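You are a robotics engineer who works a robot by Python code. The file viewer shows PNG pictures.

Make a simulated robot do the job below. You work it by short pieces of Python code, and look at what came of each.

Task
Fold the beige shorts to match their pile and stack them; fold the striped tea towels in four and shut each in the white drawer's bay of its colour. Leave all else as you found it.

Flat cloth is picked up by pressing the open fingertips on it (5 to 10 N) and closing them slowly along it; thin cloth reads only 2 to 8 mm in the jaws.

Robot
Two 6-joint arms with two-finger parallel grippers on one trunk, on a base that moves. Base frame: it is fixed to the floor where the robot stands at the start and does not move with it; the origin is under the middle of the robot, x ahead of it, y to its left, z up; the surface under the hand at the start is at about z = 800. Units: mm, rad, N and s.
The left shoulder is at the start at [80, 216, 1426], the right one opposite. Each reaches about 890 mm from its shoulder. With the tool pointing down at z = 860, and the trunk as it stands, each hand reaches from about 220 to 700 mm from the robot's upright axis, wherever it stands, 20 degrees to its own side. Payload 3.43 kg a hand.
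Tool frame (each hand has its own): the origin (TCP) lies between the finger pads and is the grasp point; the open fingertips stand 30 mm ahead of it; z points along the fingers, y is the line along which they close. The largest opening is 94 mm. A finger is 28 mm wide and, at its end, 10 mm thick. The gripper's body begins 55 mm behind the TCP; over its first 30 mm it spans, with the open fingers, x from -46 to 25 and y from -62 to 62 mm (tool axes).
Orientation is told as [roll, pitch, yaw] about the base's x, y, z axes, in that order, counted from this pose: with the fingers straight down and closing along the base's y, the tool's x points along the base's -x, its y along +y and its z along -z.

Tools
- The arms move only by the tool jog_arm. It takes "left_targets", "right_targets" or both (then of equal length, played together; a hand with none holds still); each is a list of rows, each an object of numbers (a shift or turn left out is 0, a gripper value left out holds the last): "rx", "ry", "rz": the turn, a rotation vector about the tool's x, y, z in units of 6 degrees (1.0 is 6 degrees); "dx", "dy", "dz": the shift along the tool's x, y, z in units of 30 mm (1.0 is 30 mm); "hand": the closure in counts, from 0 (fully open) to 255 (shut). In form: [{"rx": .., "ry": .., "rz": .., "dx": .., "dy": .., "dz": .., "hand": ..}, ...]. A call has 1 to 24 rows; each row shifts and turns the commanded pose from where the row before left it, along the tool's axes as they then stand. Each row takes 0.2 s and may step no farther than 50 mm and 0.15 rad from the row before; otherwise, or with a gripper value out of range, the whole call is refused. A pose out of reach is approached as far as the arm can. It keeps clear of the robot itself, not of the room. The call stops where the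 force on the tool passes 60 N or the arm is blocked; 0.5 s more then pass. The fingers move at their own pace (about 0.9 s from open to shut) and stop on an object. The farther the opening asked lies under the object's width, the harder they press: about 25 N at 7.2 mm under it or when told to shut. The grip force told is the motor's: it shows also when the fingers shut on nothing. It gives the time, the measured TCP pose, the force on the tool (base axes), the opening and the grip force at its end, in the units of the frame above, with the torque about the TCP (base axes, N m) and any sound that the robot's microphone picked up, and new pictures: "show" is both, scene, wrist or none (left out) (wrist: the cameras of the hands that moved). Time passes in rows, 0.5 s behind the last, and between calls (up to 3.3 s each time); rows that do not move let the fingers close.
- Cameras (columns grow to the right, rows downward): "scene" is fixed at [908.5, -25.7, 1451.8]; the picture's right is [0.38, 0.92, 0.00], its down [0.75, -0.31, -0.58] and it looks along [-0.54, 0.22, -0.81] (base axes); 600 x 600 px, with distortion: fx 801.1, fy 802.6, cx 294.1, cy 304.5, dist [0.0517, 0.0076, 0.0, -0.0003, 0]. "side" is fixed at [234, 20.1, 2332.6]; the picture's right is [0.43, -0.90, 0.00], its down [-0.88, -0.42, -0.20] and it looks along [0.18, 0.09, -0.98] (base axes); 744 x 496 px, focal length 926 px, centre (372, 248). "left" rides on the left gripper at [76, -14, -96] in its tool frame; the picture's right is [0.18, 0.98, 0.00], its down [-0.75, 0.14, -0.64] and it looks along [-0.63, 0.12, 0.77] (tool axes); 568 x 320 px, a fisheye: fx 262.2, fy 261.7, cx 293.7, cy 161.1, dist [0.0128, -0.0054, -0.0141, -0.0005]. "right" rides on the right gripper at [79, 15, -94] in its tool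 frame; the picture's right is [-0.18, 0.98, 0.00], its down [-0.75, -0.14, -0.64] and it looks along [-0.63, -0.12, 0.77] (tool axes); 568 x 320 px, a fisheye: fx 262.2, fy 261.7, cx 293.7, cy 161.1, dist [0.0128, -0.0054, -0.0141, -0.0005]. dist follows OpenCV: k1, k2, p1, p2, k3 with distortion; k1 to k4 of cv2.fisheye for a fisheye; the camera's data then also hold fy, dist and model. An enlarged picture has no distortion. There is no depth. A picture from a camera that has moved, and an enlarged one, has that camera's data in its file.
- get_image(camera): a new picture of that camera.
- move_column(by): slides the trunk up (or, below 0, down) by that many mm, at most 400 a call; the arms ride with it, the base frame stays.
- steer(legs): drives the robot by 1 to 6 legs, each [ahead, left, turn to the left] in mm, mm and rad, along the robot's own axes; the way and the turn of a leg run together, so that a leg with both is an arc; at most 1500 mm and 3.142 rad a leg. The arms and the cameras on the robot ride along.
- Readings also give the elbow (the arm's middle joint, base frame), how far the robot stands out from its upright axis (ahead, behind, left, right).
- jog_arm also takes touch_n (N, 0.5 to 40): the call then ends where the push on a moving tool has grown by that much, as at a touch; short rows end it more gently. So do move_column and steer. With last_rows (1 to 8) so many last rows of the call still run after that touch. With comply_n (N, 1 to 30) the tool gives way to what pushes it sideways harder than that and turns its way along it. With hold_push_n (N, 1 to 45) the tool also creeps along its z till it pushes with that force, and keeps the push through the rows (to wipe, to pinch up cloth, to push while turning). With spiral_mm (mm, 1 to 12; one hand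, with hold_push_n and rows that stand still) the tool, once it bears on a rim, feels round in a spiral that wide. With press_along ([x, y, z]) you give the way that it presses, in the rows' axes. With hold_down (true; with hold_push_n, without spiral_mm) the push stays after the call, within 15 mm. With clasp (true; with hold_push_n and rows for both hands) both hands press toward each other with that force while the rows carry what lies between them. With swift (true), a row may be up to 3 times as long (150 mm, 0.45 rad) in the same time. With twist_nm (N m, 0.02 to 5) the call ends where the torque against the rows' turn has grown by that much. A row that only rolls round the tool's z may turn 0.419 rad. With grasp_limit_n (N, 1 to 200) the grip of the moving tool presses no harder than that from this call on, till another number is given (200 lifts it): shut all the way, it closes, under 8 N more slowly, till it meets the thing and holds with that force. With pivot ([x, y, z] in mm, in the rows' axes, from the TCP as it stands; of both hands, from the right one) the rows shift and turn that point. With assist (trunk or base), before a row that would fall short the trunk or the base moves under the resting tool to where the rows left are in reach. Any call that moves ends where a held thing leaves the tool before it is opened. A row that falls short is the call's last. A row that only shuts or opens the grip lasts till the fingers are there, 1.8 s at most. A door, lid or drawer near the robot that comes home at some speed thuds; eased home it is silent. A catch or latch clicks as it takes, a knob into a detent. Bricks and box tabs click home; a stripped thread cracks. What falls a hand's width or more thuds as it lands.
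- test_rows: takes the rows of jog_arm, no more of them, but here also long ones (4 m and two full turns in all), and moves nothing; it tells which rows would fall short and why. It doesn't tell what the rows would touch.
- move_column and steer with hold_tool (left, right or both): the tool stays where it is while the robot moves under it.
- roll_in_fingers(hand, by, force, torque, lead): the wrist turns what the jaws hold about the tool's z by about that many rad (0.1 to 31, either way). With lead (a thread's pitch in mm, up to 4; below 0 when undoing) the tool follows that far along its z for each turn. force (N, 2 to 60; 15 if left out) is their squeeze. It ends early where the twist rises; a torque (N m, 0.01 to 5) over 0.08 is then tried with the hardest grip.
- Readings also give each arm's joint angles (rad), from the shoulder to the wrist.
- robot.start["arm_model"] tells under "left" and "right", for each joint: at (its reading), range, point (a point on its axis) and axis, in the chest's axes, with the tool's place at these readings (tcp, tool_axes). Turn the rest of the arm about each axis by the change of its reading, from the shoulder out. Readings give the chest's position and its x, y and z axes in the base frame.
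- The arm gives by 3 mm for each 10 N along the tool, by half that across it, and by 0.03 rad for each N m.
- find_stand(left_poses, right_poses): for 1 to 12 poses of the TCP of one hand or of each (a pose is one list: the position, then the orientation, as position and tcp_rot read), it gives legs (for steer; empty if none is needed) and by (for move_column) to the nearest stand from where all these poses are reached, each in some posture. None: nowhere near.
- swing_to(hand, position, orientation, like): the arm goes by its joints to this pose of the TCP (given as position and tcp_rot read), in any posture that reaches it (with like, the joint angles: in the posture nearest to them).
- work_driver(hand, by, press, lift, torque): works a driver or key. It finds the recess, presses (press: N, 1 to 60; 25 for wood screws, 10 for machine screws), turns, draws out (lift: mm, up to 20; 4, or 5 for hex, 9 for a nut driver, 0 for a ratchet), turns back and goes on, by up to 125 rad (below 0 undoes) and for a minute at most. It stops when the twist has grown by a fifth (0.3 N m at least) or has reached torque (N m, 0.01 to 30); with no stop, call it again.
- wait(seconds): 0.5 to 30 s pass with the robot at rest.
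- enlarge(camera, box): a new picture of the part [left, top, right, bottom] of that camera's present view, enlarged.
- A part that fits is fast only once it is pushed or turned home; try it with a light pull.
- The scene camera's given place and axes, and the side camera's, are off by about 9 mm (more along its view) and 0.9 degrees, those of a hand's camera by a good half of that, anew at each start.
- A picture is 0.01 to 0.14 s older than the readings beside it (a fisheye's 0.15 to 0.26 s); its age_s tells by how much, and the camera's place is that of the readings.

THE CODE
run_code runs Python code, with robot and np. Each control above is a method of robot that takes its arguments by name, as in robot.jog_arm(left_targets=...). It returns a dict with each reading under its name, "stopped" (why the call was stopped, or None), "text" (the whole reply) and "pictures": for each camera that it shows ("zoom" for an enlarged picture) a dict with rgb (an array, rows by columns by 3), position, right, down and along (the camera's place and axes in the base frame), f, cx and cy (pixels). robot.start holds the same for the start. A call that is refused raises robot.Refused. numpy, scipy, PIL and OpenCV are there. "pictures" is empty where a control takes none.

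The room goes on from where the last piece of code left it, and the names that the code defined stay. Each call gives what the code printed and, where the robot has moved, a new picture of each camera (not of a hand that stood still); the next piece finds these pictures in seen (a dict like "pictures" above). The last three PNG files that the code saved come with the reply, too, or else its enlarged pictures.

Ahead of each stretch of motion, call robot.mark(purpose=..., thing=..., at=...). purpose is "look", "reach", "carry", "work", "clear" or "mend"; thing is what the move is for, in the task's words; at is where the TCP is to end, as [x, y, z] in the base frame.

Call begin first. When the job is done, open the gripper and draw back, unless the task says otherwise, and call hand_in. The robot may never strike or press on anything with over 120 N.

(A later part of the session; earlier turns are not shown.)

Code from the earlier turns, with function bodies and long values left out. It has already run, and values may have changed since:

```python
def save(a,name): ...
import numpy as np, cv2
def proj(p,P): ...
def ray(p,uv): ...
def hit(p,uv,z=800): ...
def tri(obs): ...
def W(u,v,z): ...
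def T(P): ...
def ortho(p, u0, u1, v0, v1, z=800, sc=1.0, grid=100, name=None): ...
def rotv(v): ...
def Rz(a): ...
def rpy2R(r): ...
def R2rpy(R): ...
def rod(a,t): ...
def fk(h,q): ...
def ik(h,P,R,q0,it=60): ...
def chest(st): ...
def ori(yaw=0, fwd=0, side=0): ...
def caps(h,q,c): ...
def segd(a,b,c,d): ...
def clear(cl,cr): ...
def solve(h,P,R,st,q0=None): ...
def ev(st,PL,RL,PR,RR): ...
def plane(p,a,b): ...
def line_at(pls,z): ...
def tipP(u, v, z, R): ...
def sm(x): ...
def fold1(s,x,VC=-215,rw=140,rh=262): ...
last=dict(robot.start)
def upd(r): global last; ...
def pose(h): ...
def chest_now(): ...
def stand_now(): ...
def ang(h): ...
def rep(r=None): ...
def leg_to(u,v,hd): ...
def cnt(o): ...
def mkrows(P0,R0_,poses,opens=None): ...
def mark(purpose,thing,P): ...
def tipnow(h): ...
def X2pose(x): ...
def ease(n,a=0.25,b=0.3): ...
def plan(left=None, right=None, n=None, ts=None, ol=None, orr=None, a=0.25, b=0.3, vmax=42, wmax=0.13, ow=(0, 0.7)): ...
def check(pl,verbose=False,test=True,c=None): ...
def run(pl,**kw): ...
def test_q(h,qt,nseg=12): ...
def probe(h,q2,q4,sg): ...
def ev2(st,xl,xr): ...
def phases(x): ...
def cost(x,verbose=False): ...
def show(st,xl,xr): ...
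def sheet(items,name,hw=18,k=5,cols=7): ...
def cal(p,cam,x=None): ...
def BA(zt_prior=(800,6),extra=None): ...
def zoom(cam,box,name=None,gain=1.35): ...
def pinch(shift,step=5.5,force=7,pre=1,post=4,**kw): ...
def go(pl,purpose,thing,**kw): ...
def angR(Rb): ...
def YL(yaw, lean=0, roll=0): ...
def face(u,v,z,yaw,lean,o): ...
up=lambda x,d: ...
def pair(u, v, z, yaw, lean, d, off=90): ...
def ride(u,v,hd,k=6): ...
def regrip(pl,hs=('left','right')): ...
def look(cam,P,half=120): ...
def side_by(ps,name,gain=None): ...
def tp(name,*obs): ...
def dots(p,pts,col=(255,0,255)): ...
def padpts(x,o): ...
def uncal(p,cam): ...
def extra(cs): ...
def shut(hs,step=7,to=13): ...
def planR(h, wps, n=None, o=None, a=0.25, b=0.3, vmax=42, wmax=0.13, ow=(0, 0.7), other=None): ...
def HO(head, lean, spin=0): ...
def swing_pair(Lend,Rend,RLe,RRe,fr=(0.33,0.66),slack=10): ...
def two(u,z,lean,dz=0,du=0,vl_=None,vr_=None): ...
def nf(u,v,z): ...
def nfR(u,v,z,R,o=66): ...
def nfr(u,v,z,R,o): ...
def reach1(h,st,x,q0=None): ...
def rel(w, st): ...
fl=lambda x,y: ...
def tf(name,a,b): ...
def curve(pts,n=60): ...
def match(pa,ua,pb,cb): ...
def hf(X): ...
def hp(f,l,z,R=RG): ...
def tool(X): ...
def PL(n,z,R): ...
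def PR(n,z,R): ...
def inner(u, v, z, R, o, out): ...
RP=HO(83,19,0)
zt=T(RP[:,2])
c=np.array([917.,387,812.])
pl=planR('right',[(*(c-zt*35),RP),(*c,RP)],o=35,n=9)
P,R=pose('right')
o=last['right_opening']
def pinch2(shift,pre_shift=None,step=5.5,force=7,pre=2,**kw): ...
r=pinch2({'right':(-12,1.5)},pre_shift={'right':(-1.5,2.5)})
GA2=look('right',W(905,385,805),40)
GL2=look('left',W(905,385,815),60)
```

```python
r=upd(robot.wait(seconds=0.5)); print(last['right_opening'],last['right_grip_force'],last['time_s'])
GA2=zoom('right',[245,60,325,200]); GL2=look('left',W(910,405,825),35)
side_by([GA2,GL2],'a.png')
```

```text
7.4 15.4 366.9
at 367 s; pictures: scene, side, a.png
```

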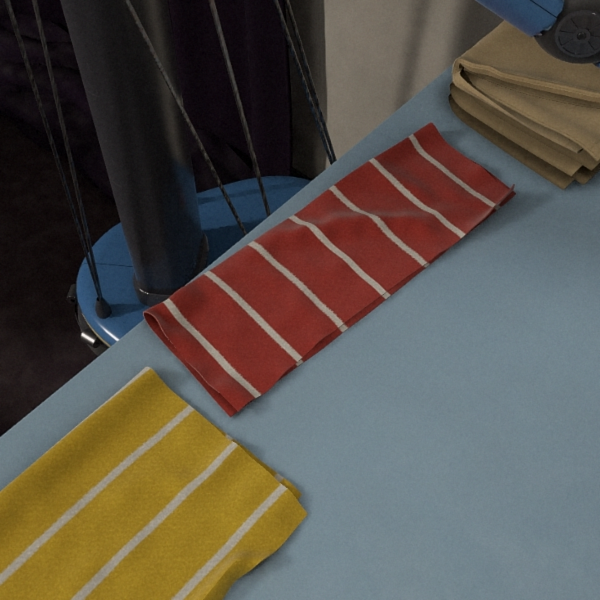

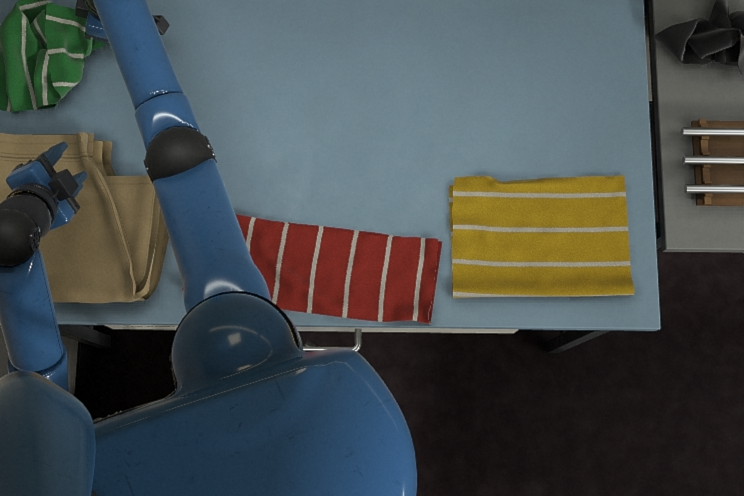

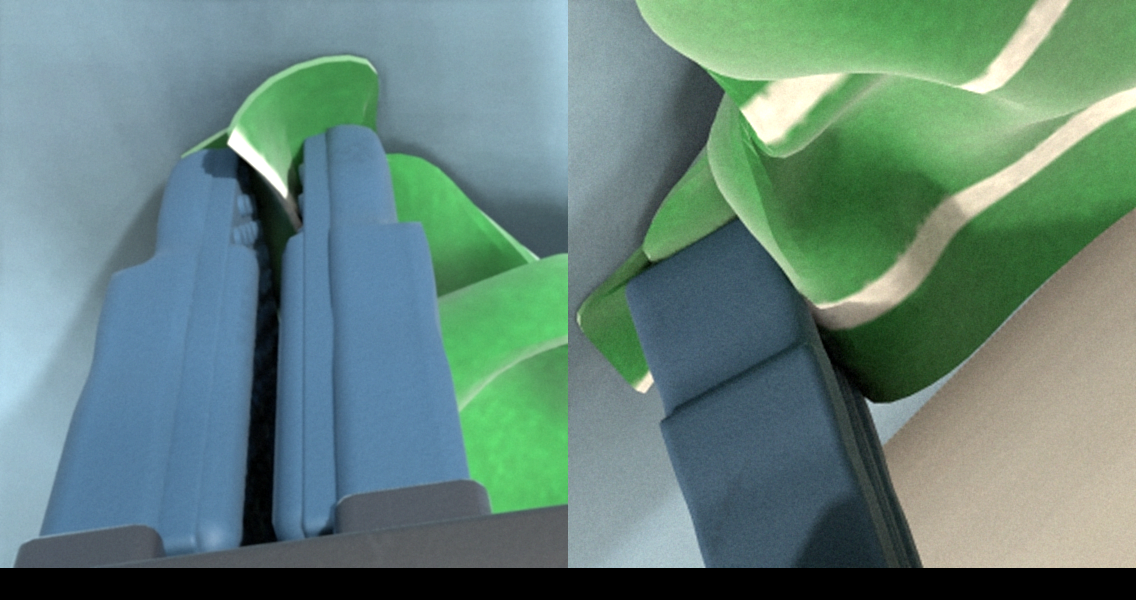

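```python
pl=planR('right',[(898,385,825,RP),(870,330,860,HO(78,22,0))],a=0.3,b=0.3,n=10)
go(pl,'carry','green tea towel')
t=tipnow('right'); GA2=look('right',W(t[0],t[1]+15,t[2]-10),70); GL2=look('left',W(t[0]+20,t[1]+50,t[2]-15),110)
side_by([GA2,GL2],'a.png')
```

```text
rows 10 step 13 turn 0.02 clear 101
  right {'err': 0.03, 'marg': 0.22, 'elbow': 0.65, 'wrist': 1.45, 'wallv': 187.45, 'wallu': 31.16, 'lowarm': 873.74, 'dq': 0.08} [0.29, 0.73, 0.0, 1.26, 0.34, -1.78, -0.94]
stopped: None
t 369.3 stand u 117 v 199 hd 34.8 H 1225
left tip [630.  386.5 948.9] ang [-67.6  41.8  -4.7] F [ 0.   0.3 -1.3] open 42.7 grip 0.0 q [-0.658, 0.41, 0.0, 2.018, 0.026, -1.696, -1.082]
right tip [870.5 330.5 856.8] ang [78.9  4.2 21.1] F [-1.7 -0.8  1. ] open 7.4 grip 14.2 q [0.291, 0.735, 0.0, 1.253, 0.332, -1.782, -0.944]
at 369 s; pictures: scene, right, side, a.png
```

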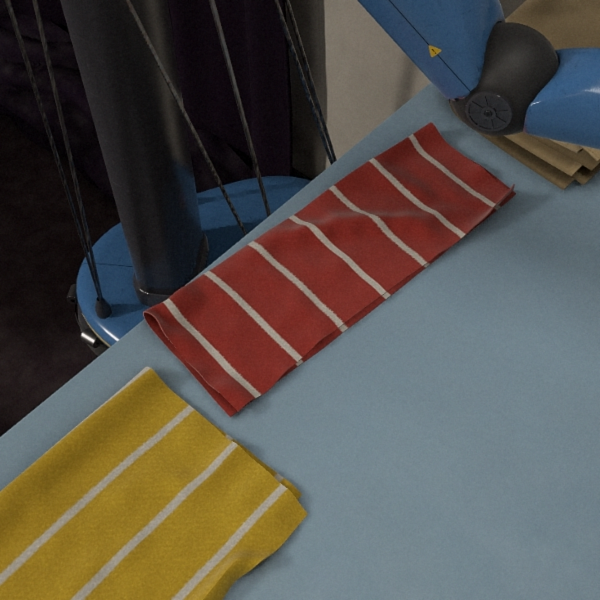

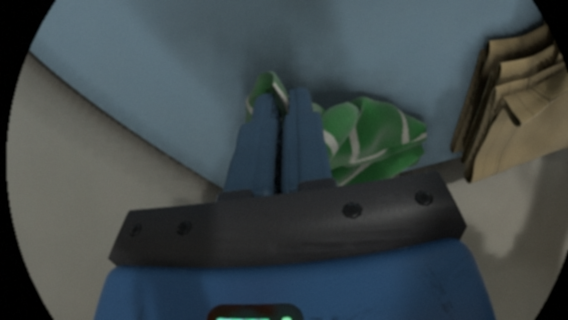

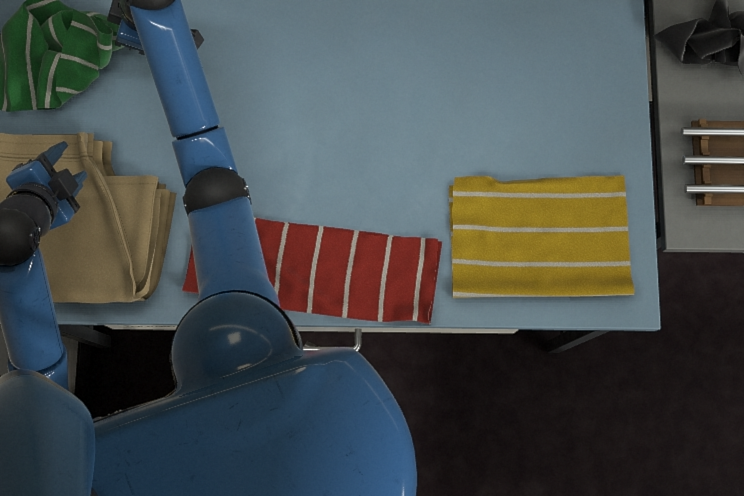

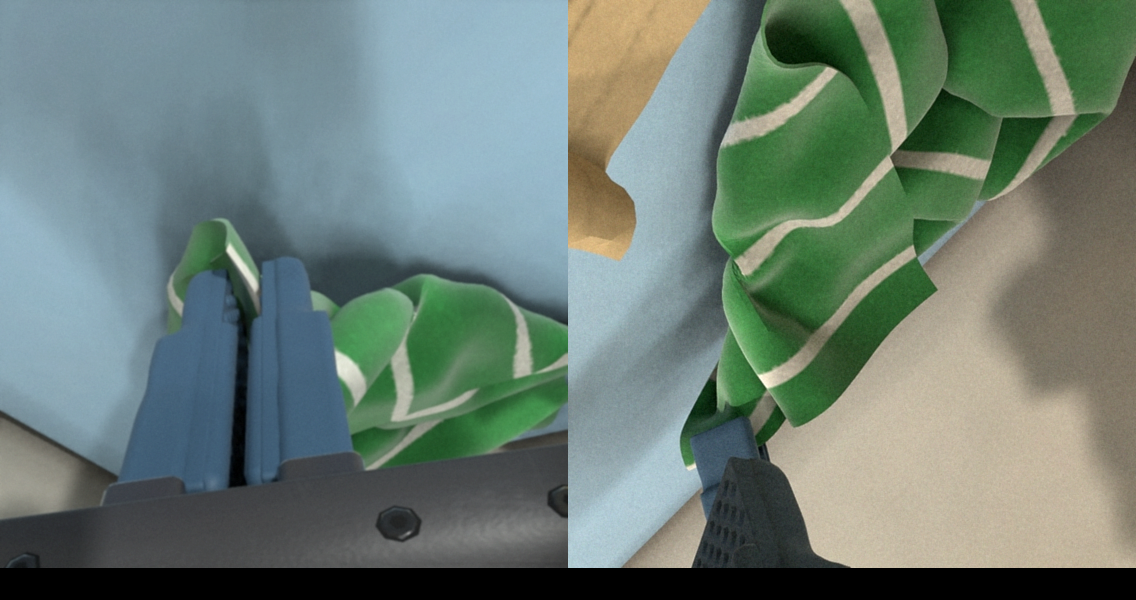

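```python
lg=ride(118,130,8,k=6)
mark('carry','green tea towel',W(848,-95,885))
r=upd(robot.steer(legs=[lg])); rep(r)
GS=zoom('side',[40,0,420,150]); t=tipnow('right')
GL2=look('left',W(t[0]+10,t[1]+200,820),260); GA2=look('right',W(t[0],t[1]+120,820),160)
side_by([GS],'a.png'); side_by([GA2,GL2],'b.png')
```

```text
[119. 188.  30.] [646. 335. 949.] 139 342 [881. 260. 857.] 322 60
[121. 176.  26.] [657. 282. 949.] 148 330 [886. 189. 857.] 392 58
[122. 165.  21.] [664. 228. 949.] 159 323 [885. 118. 857.] 461 62
[121. 153.  17.] [667. 174. 949.] 171 320 [879.  47. 857.] 528 72
[120. 141.  12.] [666. 120. 949.] 184 320 [867. -23. 857.] 595 87
[118. 130.   8.] [661.  66. 949.] 198 325 [850. -92. 857.] 625 108
stopped: None
t 371.5 stand u 117 v 129 hd 7.7 H 1225
left tip [659.5  62.6 948.9] ang [-101.    34.4  -25.7] F [-1.8 -0.8 -0.8] open 42.7 grip 0.1 q [-0.658, 0.41, 0.0, 2.018, 0.026, -1.696, -1.084]
right tip [848.1 -96.6 856.7] ang [53.  13.2 17.1] F [-2.5 -1.4  0.8] open 2.9 grip 3.4 q [0.291, 0.735, 0.0, 1.251, 0.332, -1.782, -0.944]
at 372 s; pictures: scene, right, left, side, a.png, b.png
```

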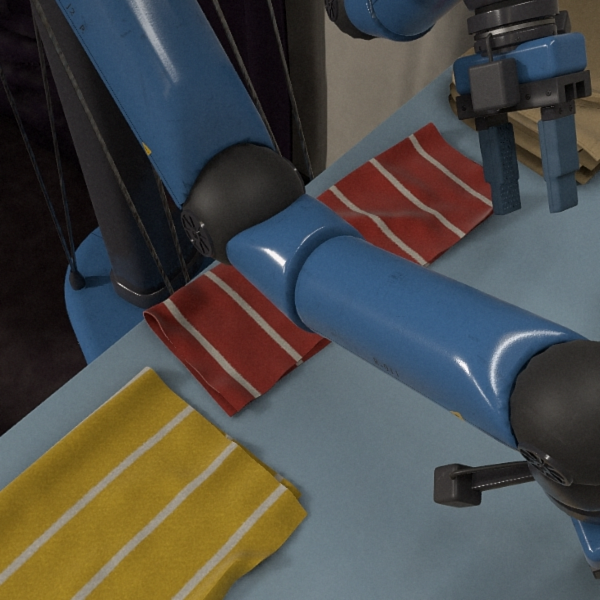

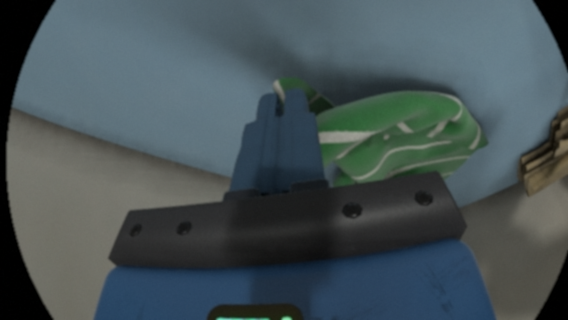

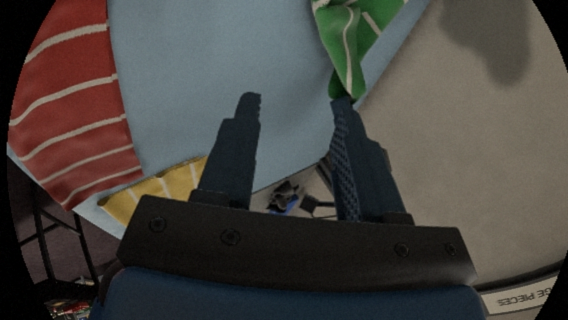

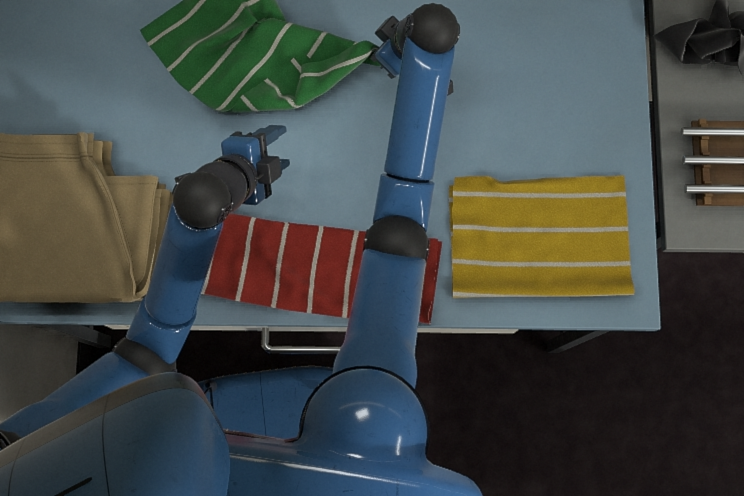

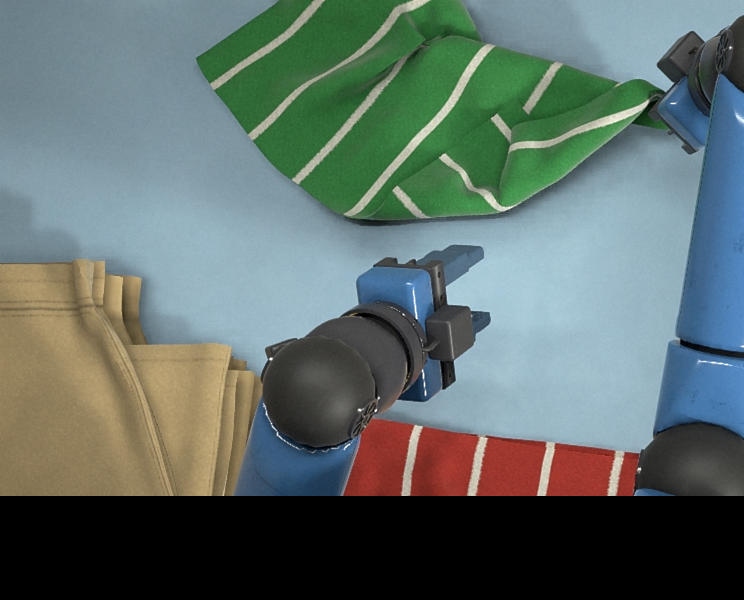

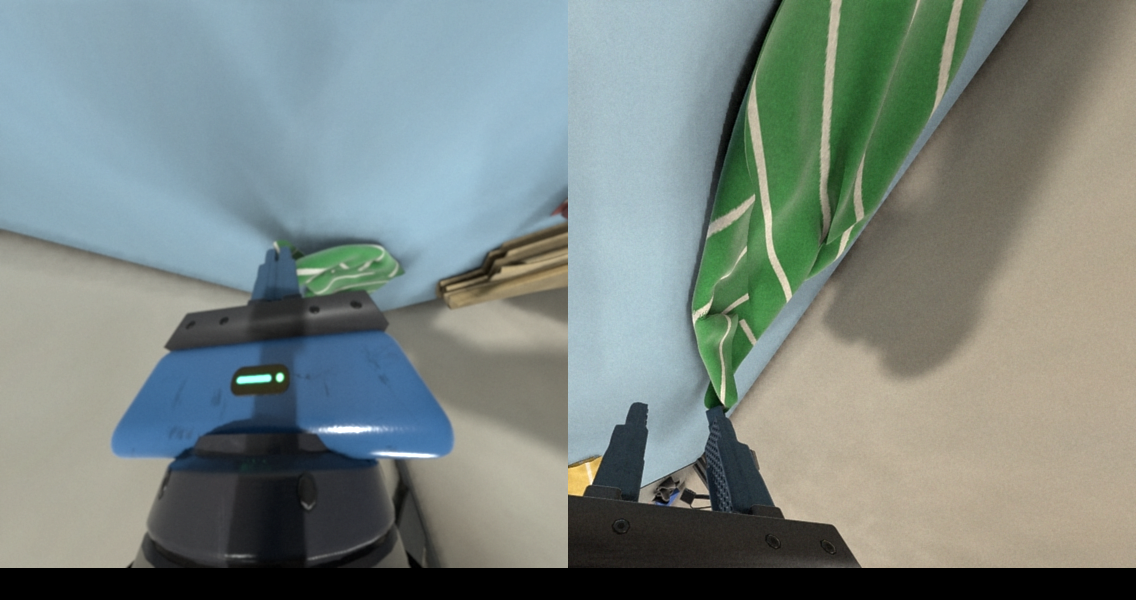

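```python
GA2=zoom('right',[310,70,500,200]); GL2=zoom('left',[290,0,440,120]); GS=zoom('side',[120,0,400,130])
side_by([GA2,GL2],'a.png'); ortho(GS,740,980,-120,340,z=805,sc=2.4,grid=50,name='b.png')
```

```text
at 372 s; pictures: a.png, b.png
```

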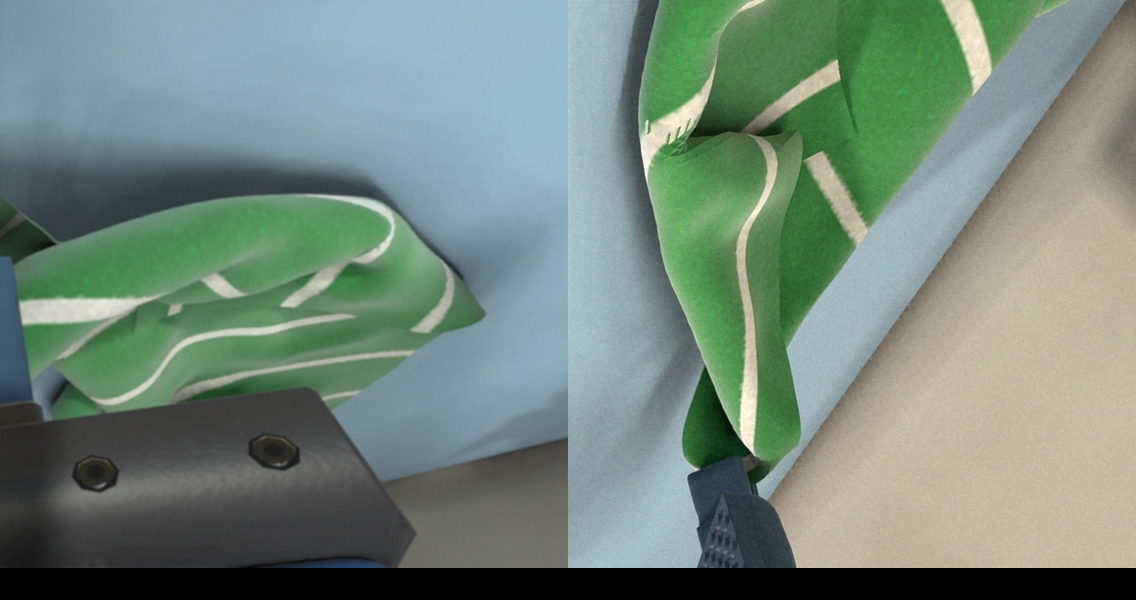

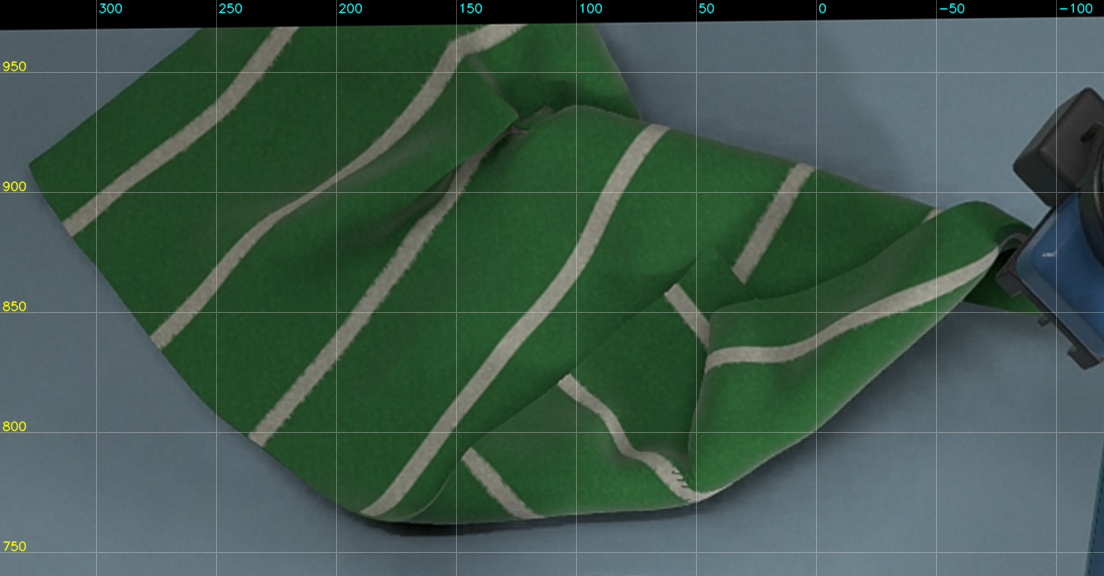

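```python
GA2=zoom('right',[245,60,345,150]); t=tipnow('right'); GL2=look('left',W(t[0],t[1]+10,t[2]),45); GS=zoom('side',[340,20,420,100])
side_by([GA2,GL2],'a.png'); side_by([GS],'b.png')
```

```text
at 372 s; pictures: a.png, b.png
```

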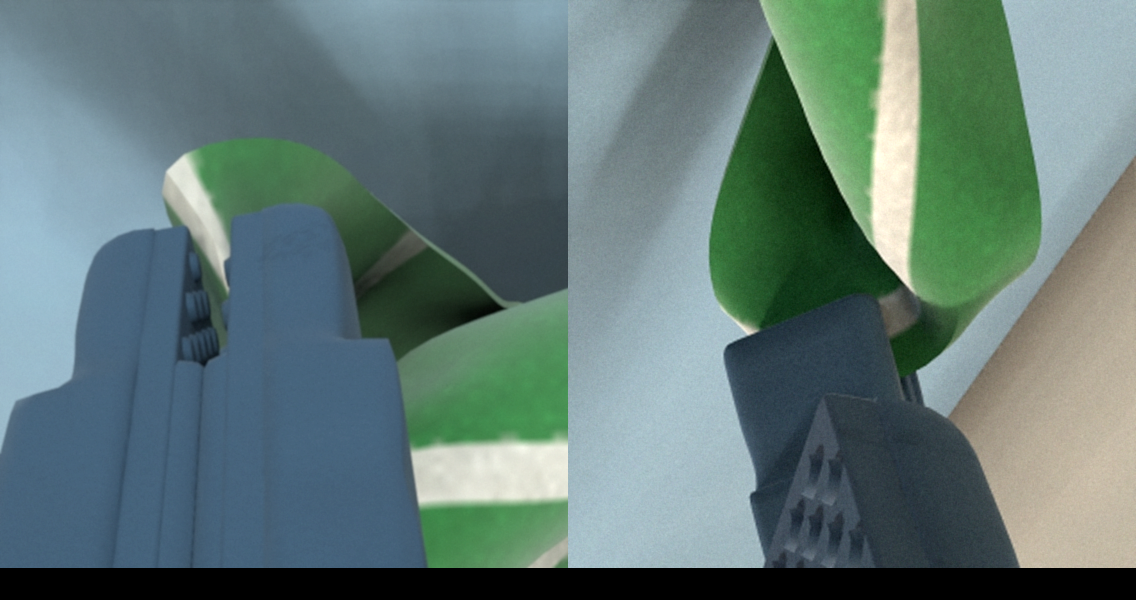

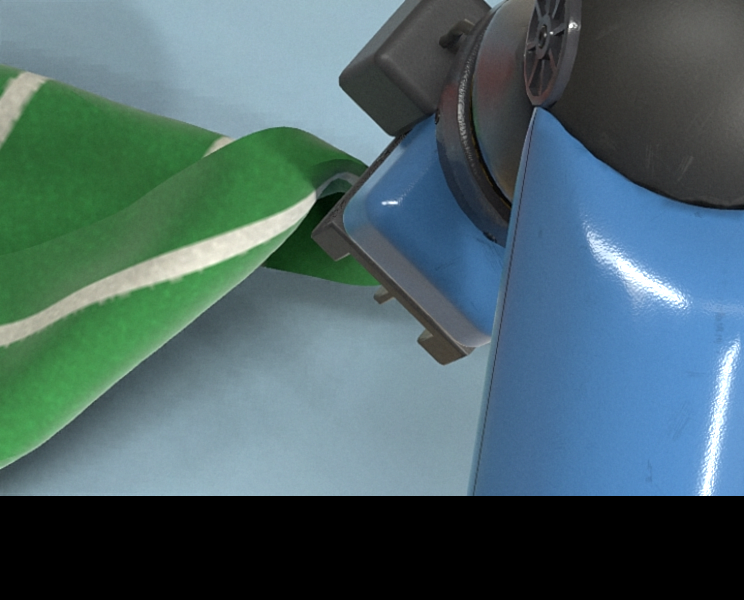

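```python
pl=planR('right',[(800,-165,850,HO(48,20,0)),(735,-255,828,HO(42,16,0))],a=0.3,b=0.3,n=14)
go(pl,'carry','green tea towel')
GS=zoom('side',[170,0,520,200]); ortho(GS,620,980,-280,260,z=805,sc=2,grid=50,name='a.png')
GL2=zoom('left',[230,0,450,200]); GC=zoom('scene',[350,250,600,600]); side_by([GL2,GC],'b.png')
```

```text
rows 14 step 18 turn 0.02 clear 132
  right {'err': 0.01, 'marg': 0.05, 'elbow': 1.26, 'wrist': 1.79, 'wallv': 626.92, 'wallu': 111.59, 'lowarm': 880.79, 'dq': 0.04} [0.59, 0.54, 0.0, 1.54, 0.28, -1.95, -1.07]
stopped: None
t 375.5 stand u 117 v 130 hd 7.7 H 1225
left tip [659.6  63.6 948.9] ang [-100.8   34.5  -25.6] F [-1.6 -0.8 -0.6] open 42.7 grip 0.0 q [-0.658, 0.41, 0.0, 2.018, 0.026, -1.696, -1.082]
right tip [ 734.9 -254.5  828.6] ang [42.9 11.6 10.7] F [-1.4 -0.9  0.3] open 2.9 grip 3.0 q [0.586, 0.541, 0.0, 1.536, 0.276, -1.958, -1.063]
at 376 s; pictures: scene, right, side, a.png, b.png
```

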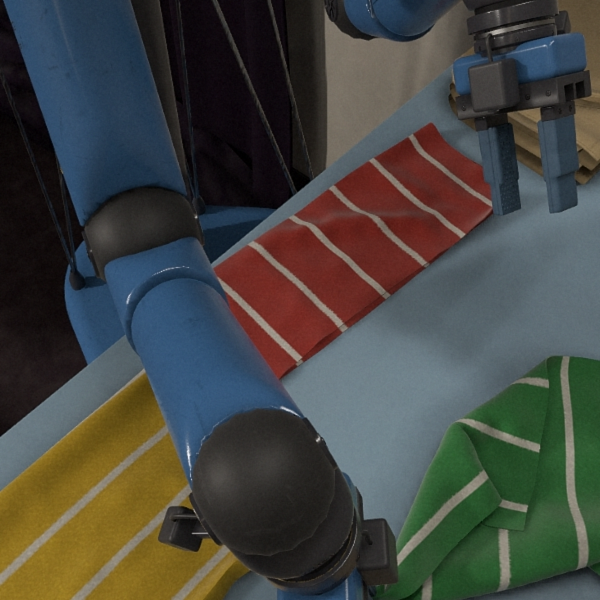

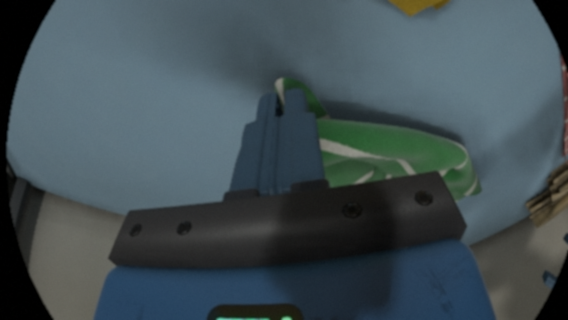

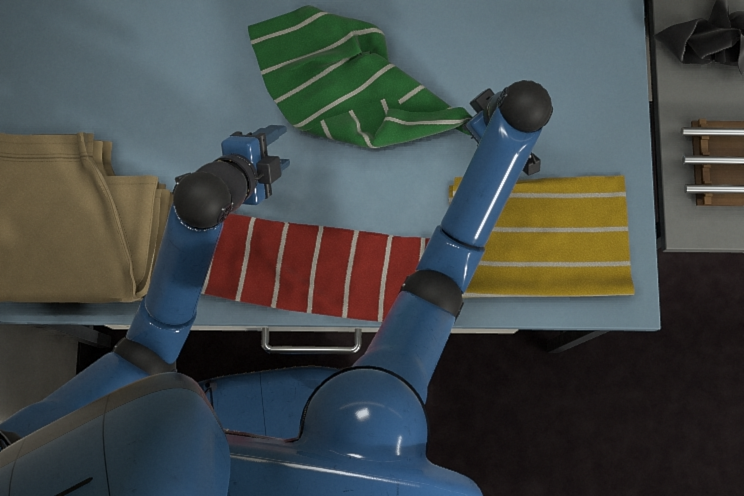

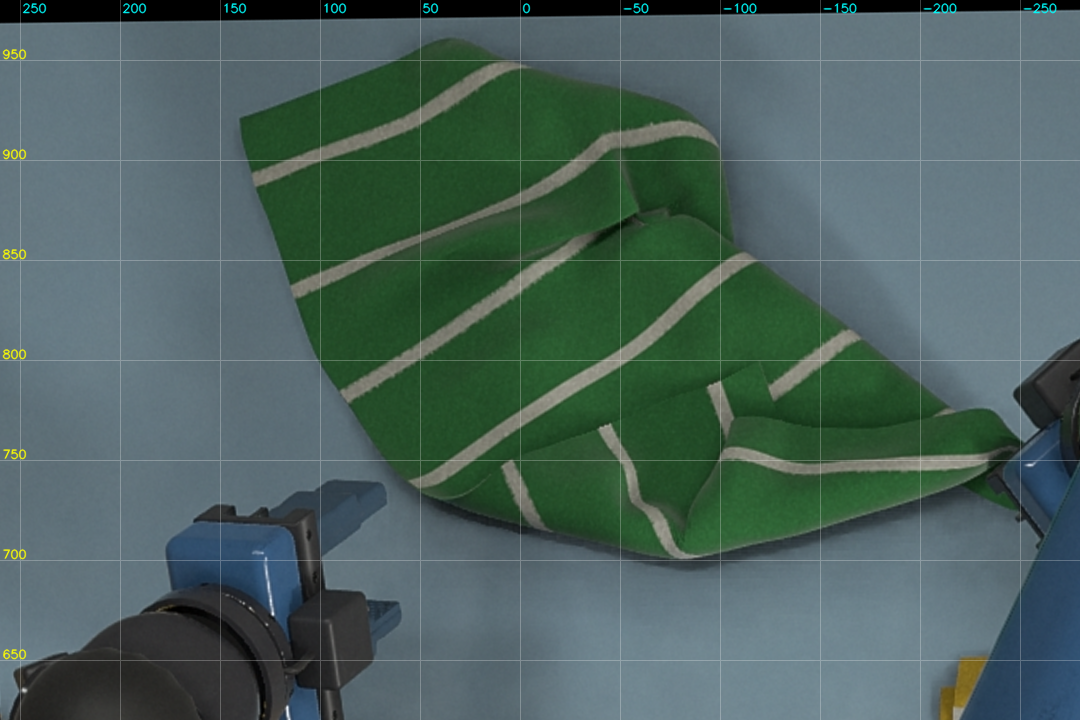

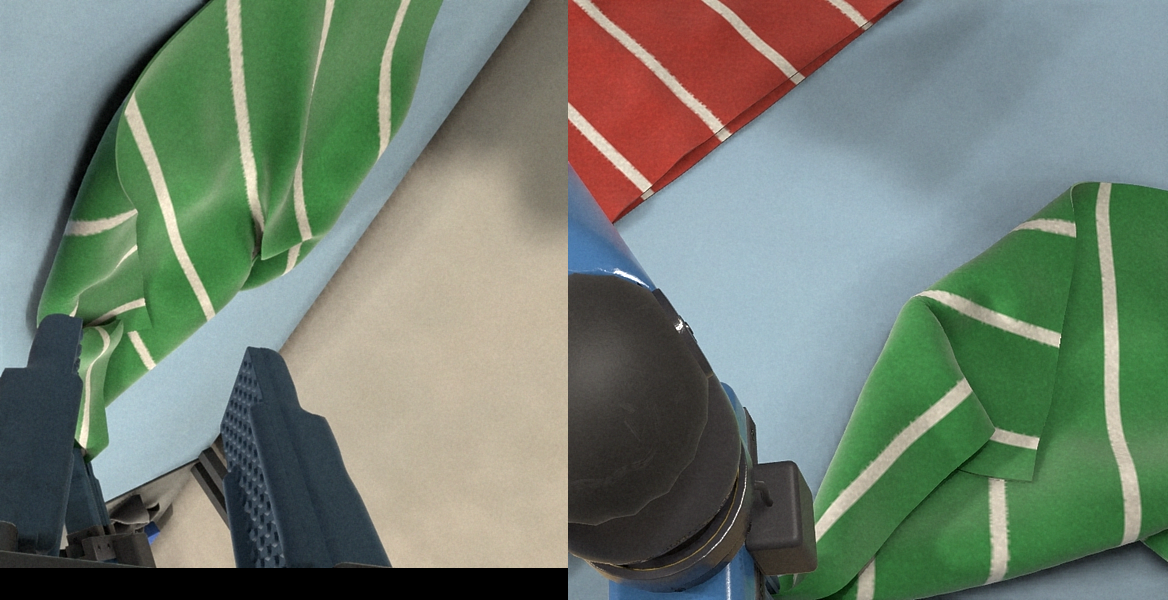

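```python
ST=(118,-30,-15,1225)
LP=HO(-73,14,0)
Ca=np.array([921,140.]); el=np.array([np.cos(np.radians(197)),np.sin(np.radians(197))]); es=np.array([-el[1],el[0]]); print(el,es)
cg=Ca+24*el+17*es
print(cg, reach1('left',ST,(cg[0],cg[1],803,LP),np.array([0,0.9,0,0.8,0,-1.4,-1.2]))[:3])
wL=rel((cg[0]-22,cg[1]+18,885,LP),ST); wR=rel((600,-290,965,HO(30,50,0)),ST); print(np.round(wL[:3]),np.round(wR[:3]))
mark('clear','green tea towel',W(*wR[:3])-30*wR[3][:,2])
r=upd(robot.jog_arm(right_targets=[{'hand':cnt(16)},{'hand':cnt(30)}]))
t=tipnow('right'); Rr0=pose('right')[1]
pl=planR('right',[(t[0]-12,t[1]-12,t[2]+45,Rr0),wR],o=50,other=('left',[(760,200,935,HO(-35,30,-20)),wL],38))
check(pl)
```

```text
[-1.  -0.3] [ 0.3 -1. ]
[903.  116.7] (array([ 0.3,  1. ,  0. ,  0.7,  0.2, -1.6, -1.3]), np.float64(0.0018283450198086247), np.float64(0.43068817707473794))
[758. 577. 885.] [662.  76. 965.]
rows 22 step 41 turn 0.11 clear 217
  right {'err': 0.05, 'marg': -0.13, 'elbow': 1.54, 'wrist': 1.82, 'wallv': 509.71, 'wallu': 223.39, 'lowarm': 827.05, 'dq': 0.08} [0.12, 0.22, 0.0, 2.31, 0.67, -1.82, -0.49]
  left {'err': 0.03, 'marg': 0.1, 'elbow': 1.06, 'wrist': 1.7, 'wallv': -72.82, 'wallu': 173.98, 'lowarm': 856.8, 'dq': 0.07} [0.31, 0.9, 0.0, 1.06, 0.25, -1.89, -1.24]
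  test: right hand would fall short: row 6, 7, 8, 9, 10, 11, 13 (row 6: joint 5 at its end (1 is at the shoulder); short by 9.0 mm and 0.0 rad; another posture of the arm reaches the last pose; with assist the robot looks for a place from which the rows are in reach)
at 377 s; pictures: scene, right, side
```

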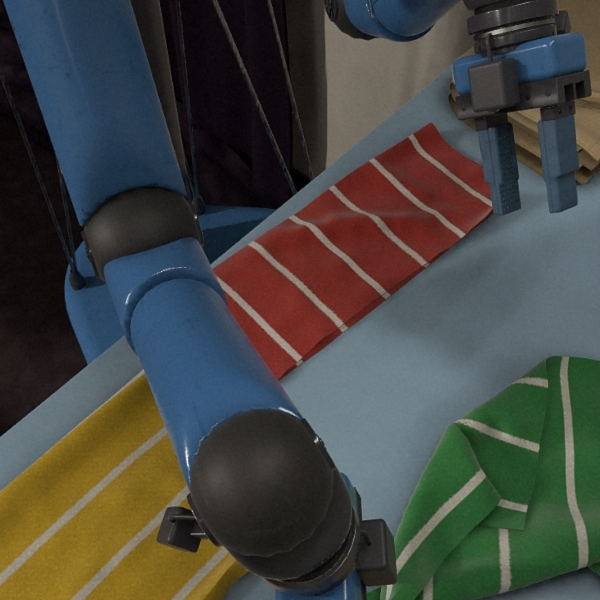

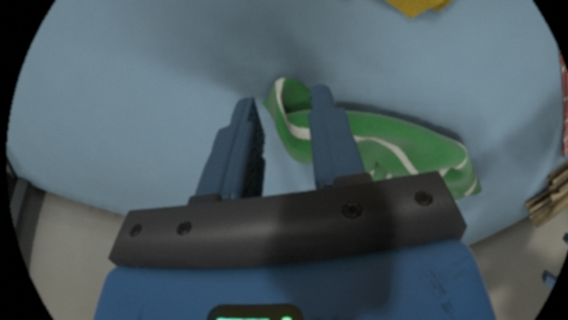

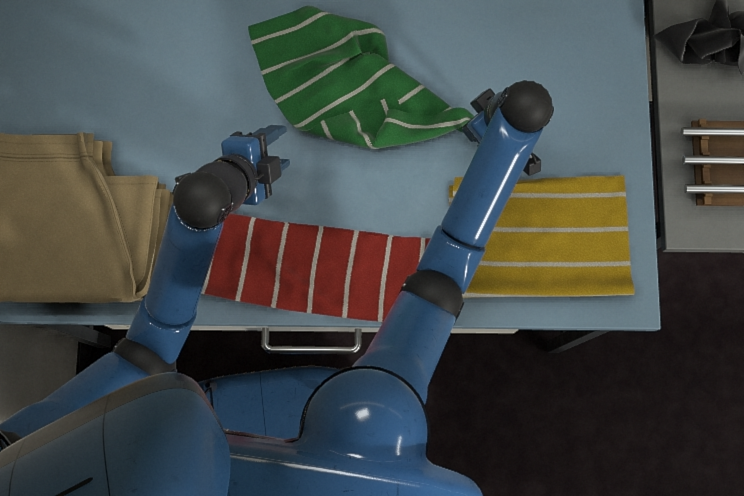

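```python
wR=rel((640,-300,985,HO(28,52,0)),ST); print(np.round(wR[:3]))
wL=(835,400,915,HO(-45,22,0))
pl=planR('right',[(t[0]-4,t[1]-6,t[2]+50,HO(42,30,0)),wR],o=50,other=('left',[(690,115,945,HO(-33,39,-50)),wL],38))
cm,w=check(pl)
for p in pl['poses']['right'][::4]:
    q=solve('right',*p,chest_now(),np.array(last['right_joint angles'])); print([T(a).round(0).tolist() for a,b,r_ in q[3][1:2]],T(p[0]+30*p[1][:,2]).round(0))
```

```text
[703.  83. 985.]
rows 19 step 41 turn 0.08 clear 218
  right {'err': 0.03, 'marg': 0.03, 'elbow': 1.54, 'wrist': 1.77, 'wallv': 503.44, 'wallu': 224.66, 'lowarm': 839.9, 'dq': 0.09} [0.1, 0.31, 0.0, 2.21, 0.65, -1.77, -0.46]
  left {'err': 0.05, 'marg': 0.17, 'elbow': 1.08, 'wrist': 1.7, 'wallv': 98.7, 'wallu': 128.66, 'lowarm': 856.13, 'dq': 0.1} [0.04, 0.92, 0.0, 1.08, 0.32, -1.76, -0.86]
  test: every row is in reach
[[421.0, -170.0, 934.0]] [ 734. -256.  832.]
[[403.0, -191.0, 930.0]] [ 730. -261.  886.]
[[391.0, -181.0, 919.0]] [ 724. -212.  934.]
[[386.0, -137.0, 905.0]] [714. -94. 970.]
[[375.0, -78.0, 893.0]] [705.  55. 984.]
at 377 s; pictures: scene, side
```

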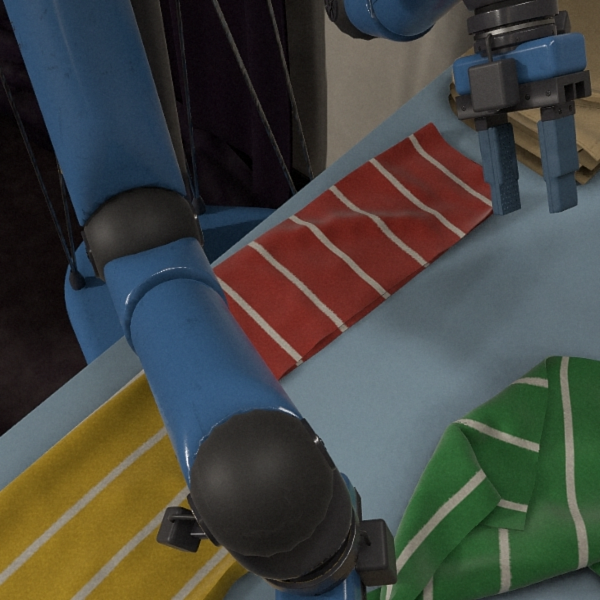

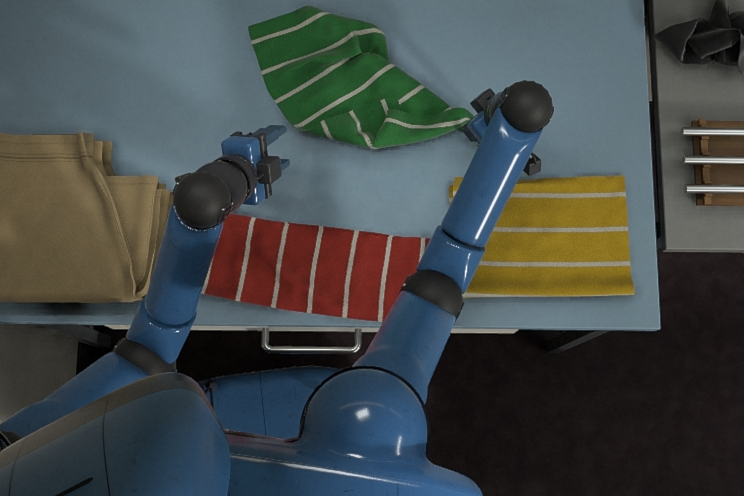

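```python
go(pl,'reach','green tea towel',at='left')
lg=ride(*ST[:3],k=4)
mark('reach','green tea towel',W(cg[0],cg[1],809)-30*LP[:,2])
r=upd(robot.steer(legs=[lg])); rep(r)
GS=zoom('side',[220,0,420,133]); ortho(GS,800,980,-100,200,z=802,sc=3,grid=50,name='a.png')
```

```text
rows 19 step 41 turn 0.08 clear 218
  right {'err': 0.03, 'marg': 0.03, 'elbow': 1.54, 'wrist': 1.77, 'wallv': 503.44, 'wallu': 224.66, 'lowarm': 839.9, 'dq': 0.09} [0.1, 0.31, 0.0, 2.21, 0.65, -1.77, -0.46]
  left {'err': 0.05, 'marg': 0.17, 'elbow': 1.08, 'wrist': 1.7, 'wallv': 98.7, 'wallu': 128.66, 'lowarm': 856.13, 'dq': 0.1} [0.04, 0.92, 0.0, 1.08, 0.32, -1.76, -0.86]
stopped: None
t 380.8 stand u 117 v 130 hd 7.7 H 1225
left tip [835.2 400.1 915.3] ang [-47.5  15.4 -15.9] F [-0.9 -0.7 -0.6] open 39.8 grip 0.0 q [0.042, 0.918, 0.0, 1.082, 0.318, -1.763, -0.867]
right tip [701.   82.9 984.5] ang [63.6 30.3 44.9] F [-4.5  0.9  0.4] open 49.0 grip 0.0 q [0.099, 0.304, 0.0, 2.224, 0.648, -1.77, -0.463]
[124.  90.   2.] [865. 288. 915.] 205 95 [700. -14. 985.] 599 286
[126.  50.  -4.] [883. 173. 915.] 293 72 [ 689. -111.  985.] 695 298
[124.  10.  -9.] [889.  58. 915.] 343 61 [ 668. -206.  985.] 769 320
[118. -30. -15.] [884. -58. 915.] 395 61 [ 638. -299.  985.] 812 350
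stopped: None
t 382.5 stand u 119 v -27 hd -15.1 H 1225
left tip [885.1 -57.2 914.6] ang [-69.5   8.2 -20.6] F [ 0.3  0.9 -1. ] open 39.8 grip 0.1 q [0.042, 0.918, 0.0, 1.084, 0.316, -1.763, -0.867]
right tip [ 638.5 -297.7  984.9] ang [41.1 44.4 30.9] F [-4.4  0.6  0.5] open 49.0 grip 0.0 q [0.101, 0.304, 0.0, 2.222, 0.649, -1.768, -0.464]
at 382 s; pictures: scene, right, left, side, a.png
```

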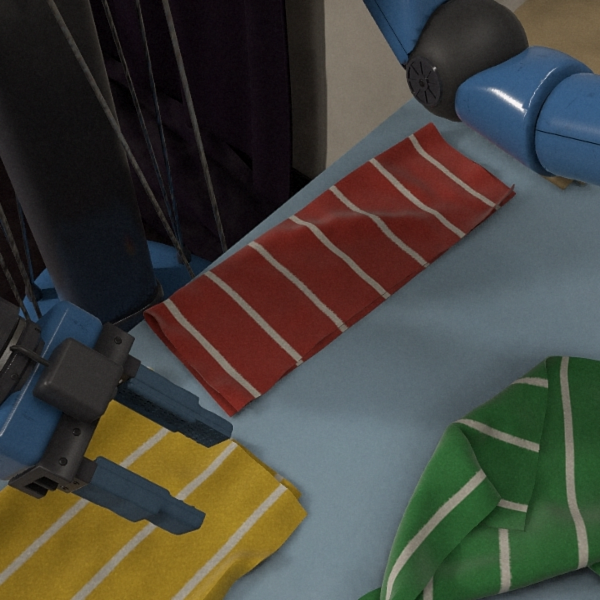

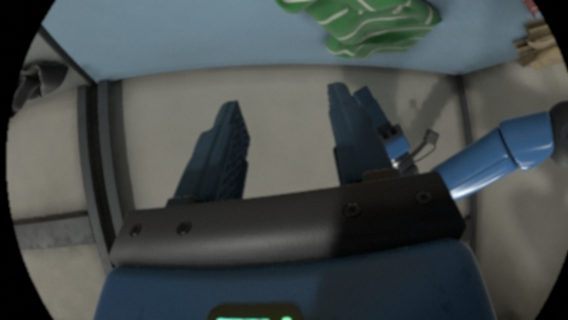

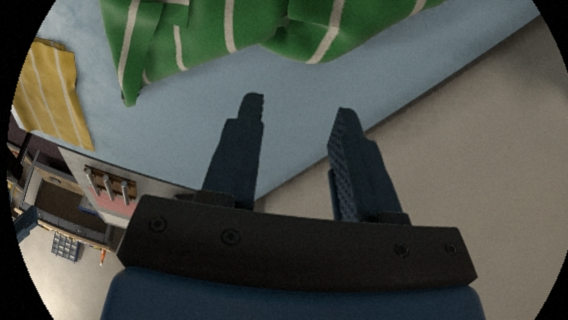

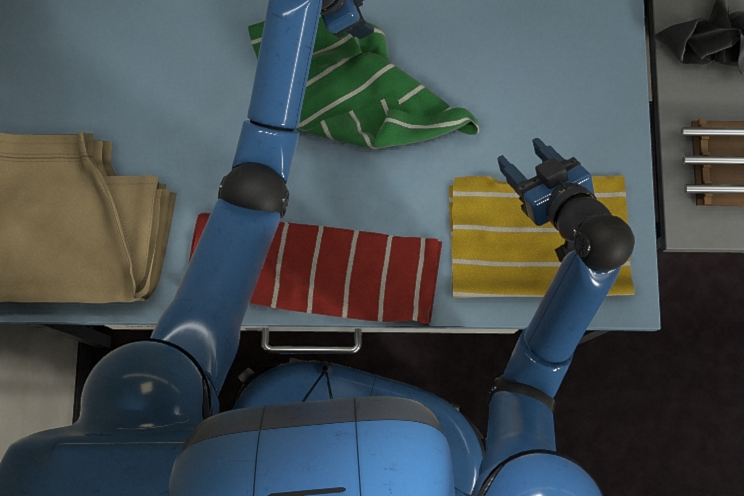

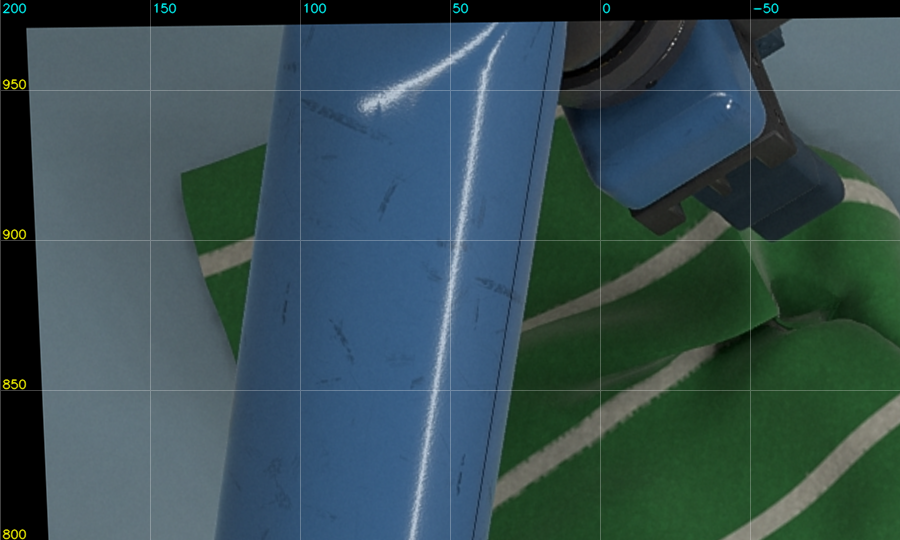

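```python
Ca=np.array([922.5,140.]); cg=Ca+27*el+16*es; LP=HO(-73,12,0)
pl=planR('left',[(cg[0]-5,cg[1]-25,872,LP),(cg[0]-1,cg[1]+3,835,LP),(cg[0],cg[1],810.5,LP)],o=42,a=0.25,b=0.4,n=12)
go(pl,'reach','green tea towel')
GL2=look('left',W(cg[0],cg[1],805),50); side_by([GL2],'a.png')
P,R=pose('left'); o=last['left_opening']
for a in (14,-14):
    for b in (-1,1):
        Q=P+R@np.array([a,b*o/2,30]); print(a,b,T(Q).round(1),proj(GL2,Q).round(0))
```

```text
rows 12 step 25 turn 0.04 clear 277
  left {'err': 0.05, 'marg': 0.17, 'elbow': 0.74, 'wrist': 1.62, 'wallv': 363.09, 'wallu': 34.49, 'lowarm': 877.8, 'dq': 0.06} [0.27, 0.95, 0.0, 0.74, 0.2, -1.62, -1.26]
stopped: None
t 386.1 stand u 118 v -31 hd -15.1 H 1225
left tip [901.7 115.5 811.6] ang [-73.2   3.2 -11.4] F [-0.5  2.1  0.1] open 42.7 grip 0.0 q [0.271, 0.955, 0.0, 0.719, 0.199, -1.616, -1.265]
right tip [ 638.  -300.9  984.6] ang [41.  44.5 30.9] F [-6.8  1.6  0.2] open 49.0 grip 0.0 q [0.101, 0.304, 0.0, 2.224, 0.649, -1.77, -0.464]
14 -1 [877.3 122.3 808.9] [178. 254.]
14 1 [918.1 134.9 808.7] [406. 293.]
-14 -1 [885.4  96.1 814.6] [163. 381.]
-14 1 [926.2 108.7 814.4] [366. 412.]
at 386 s; pictures: scene, right, left, side, a.png
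```

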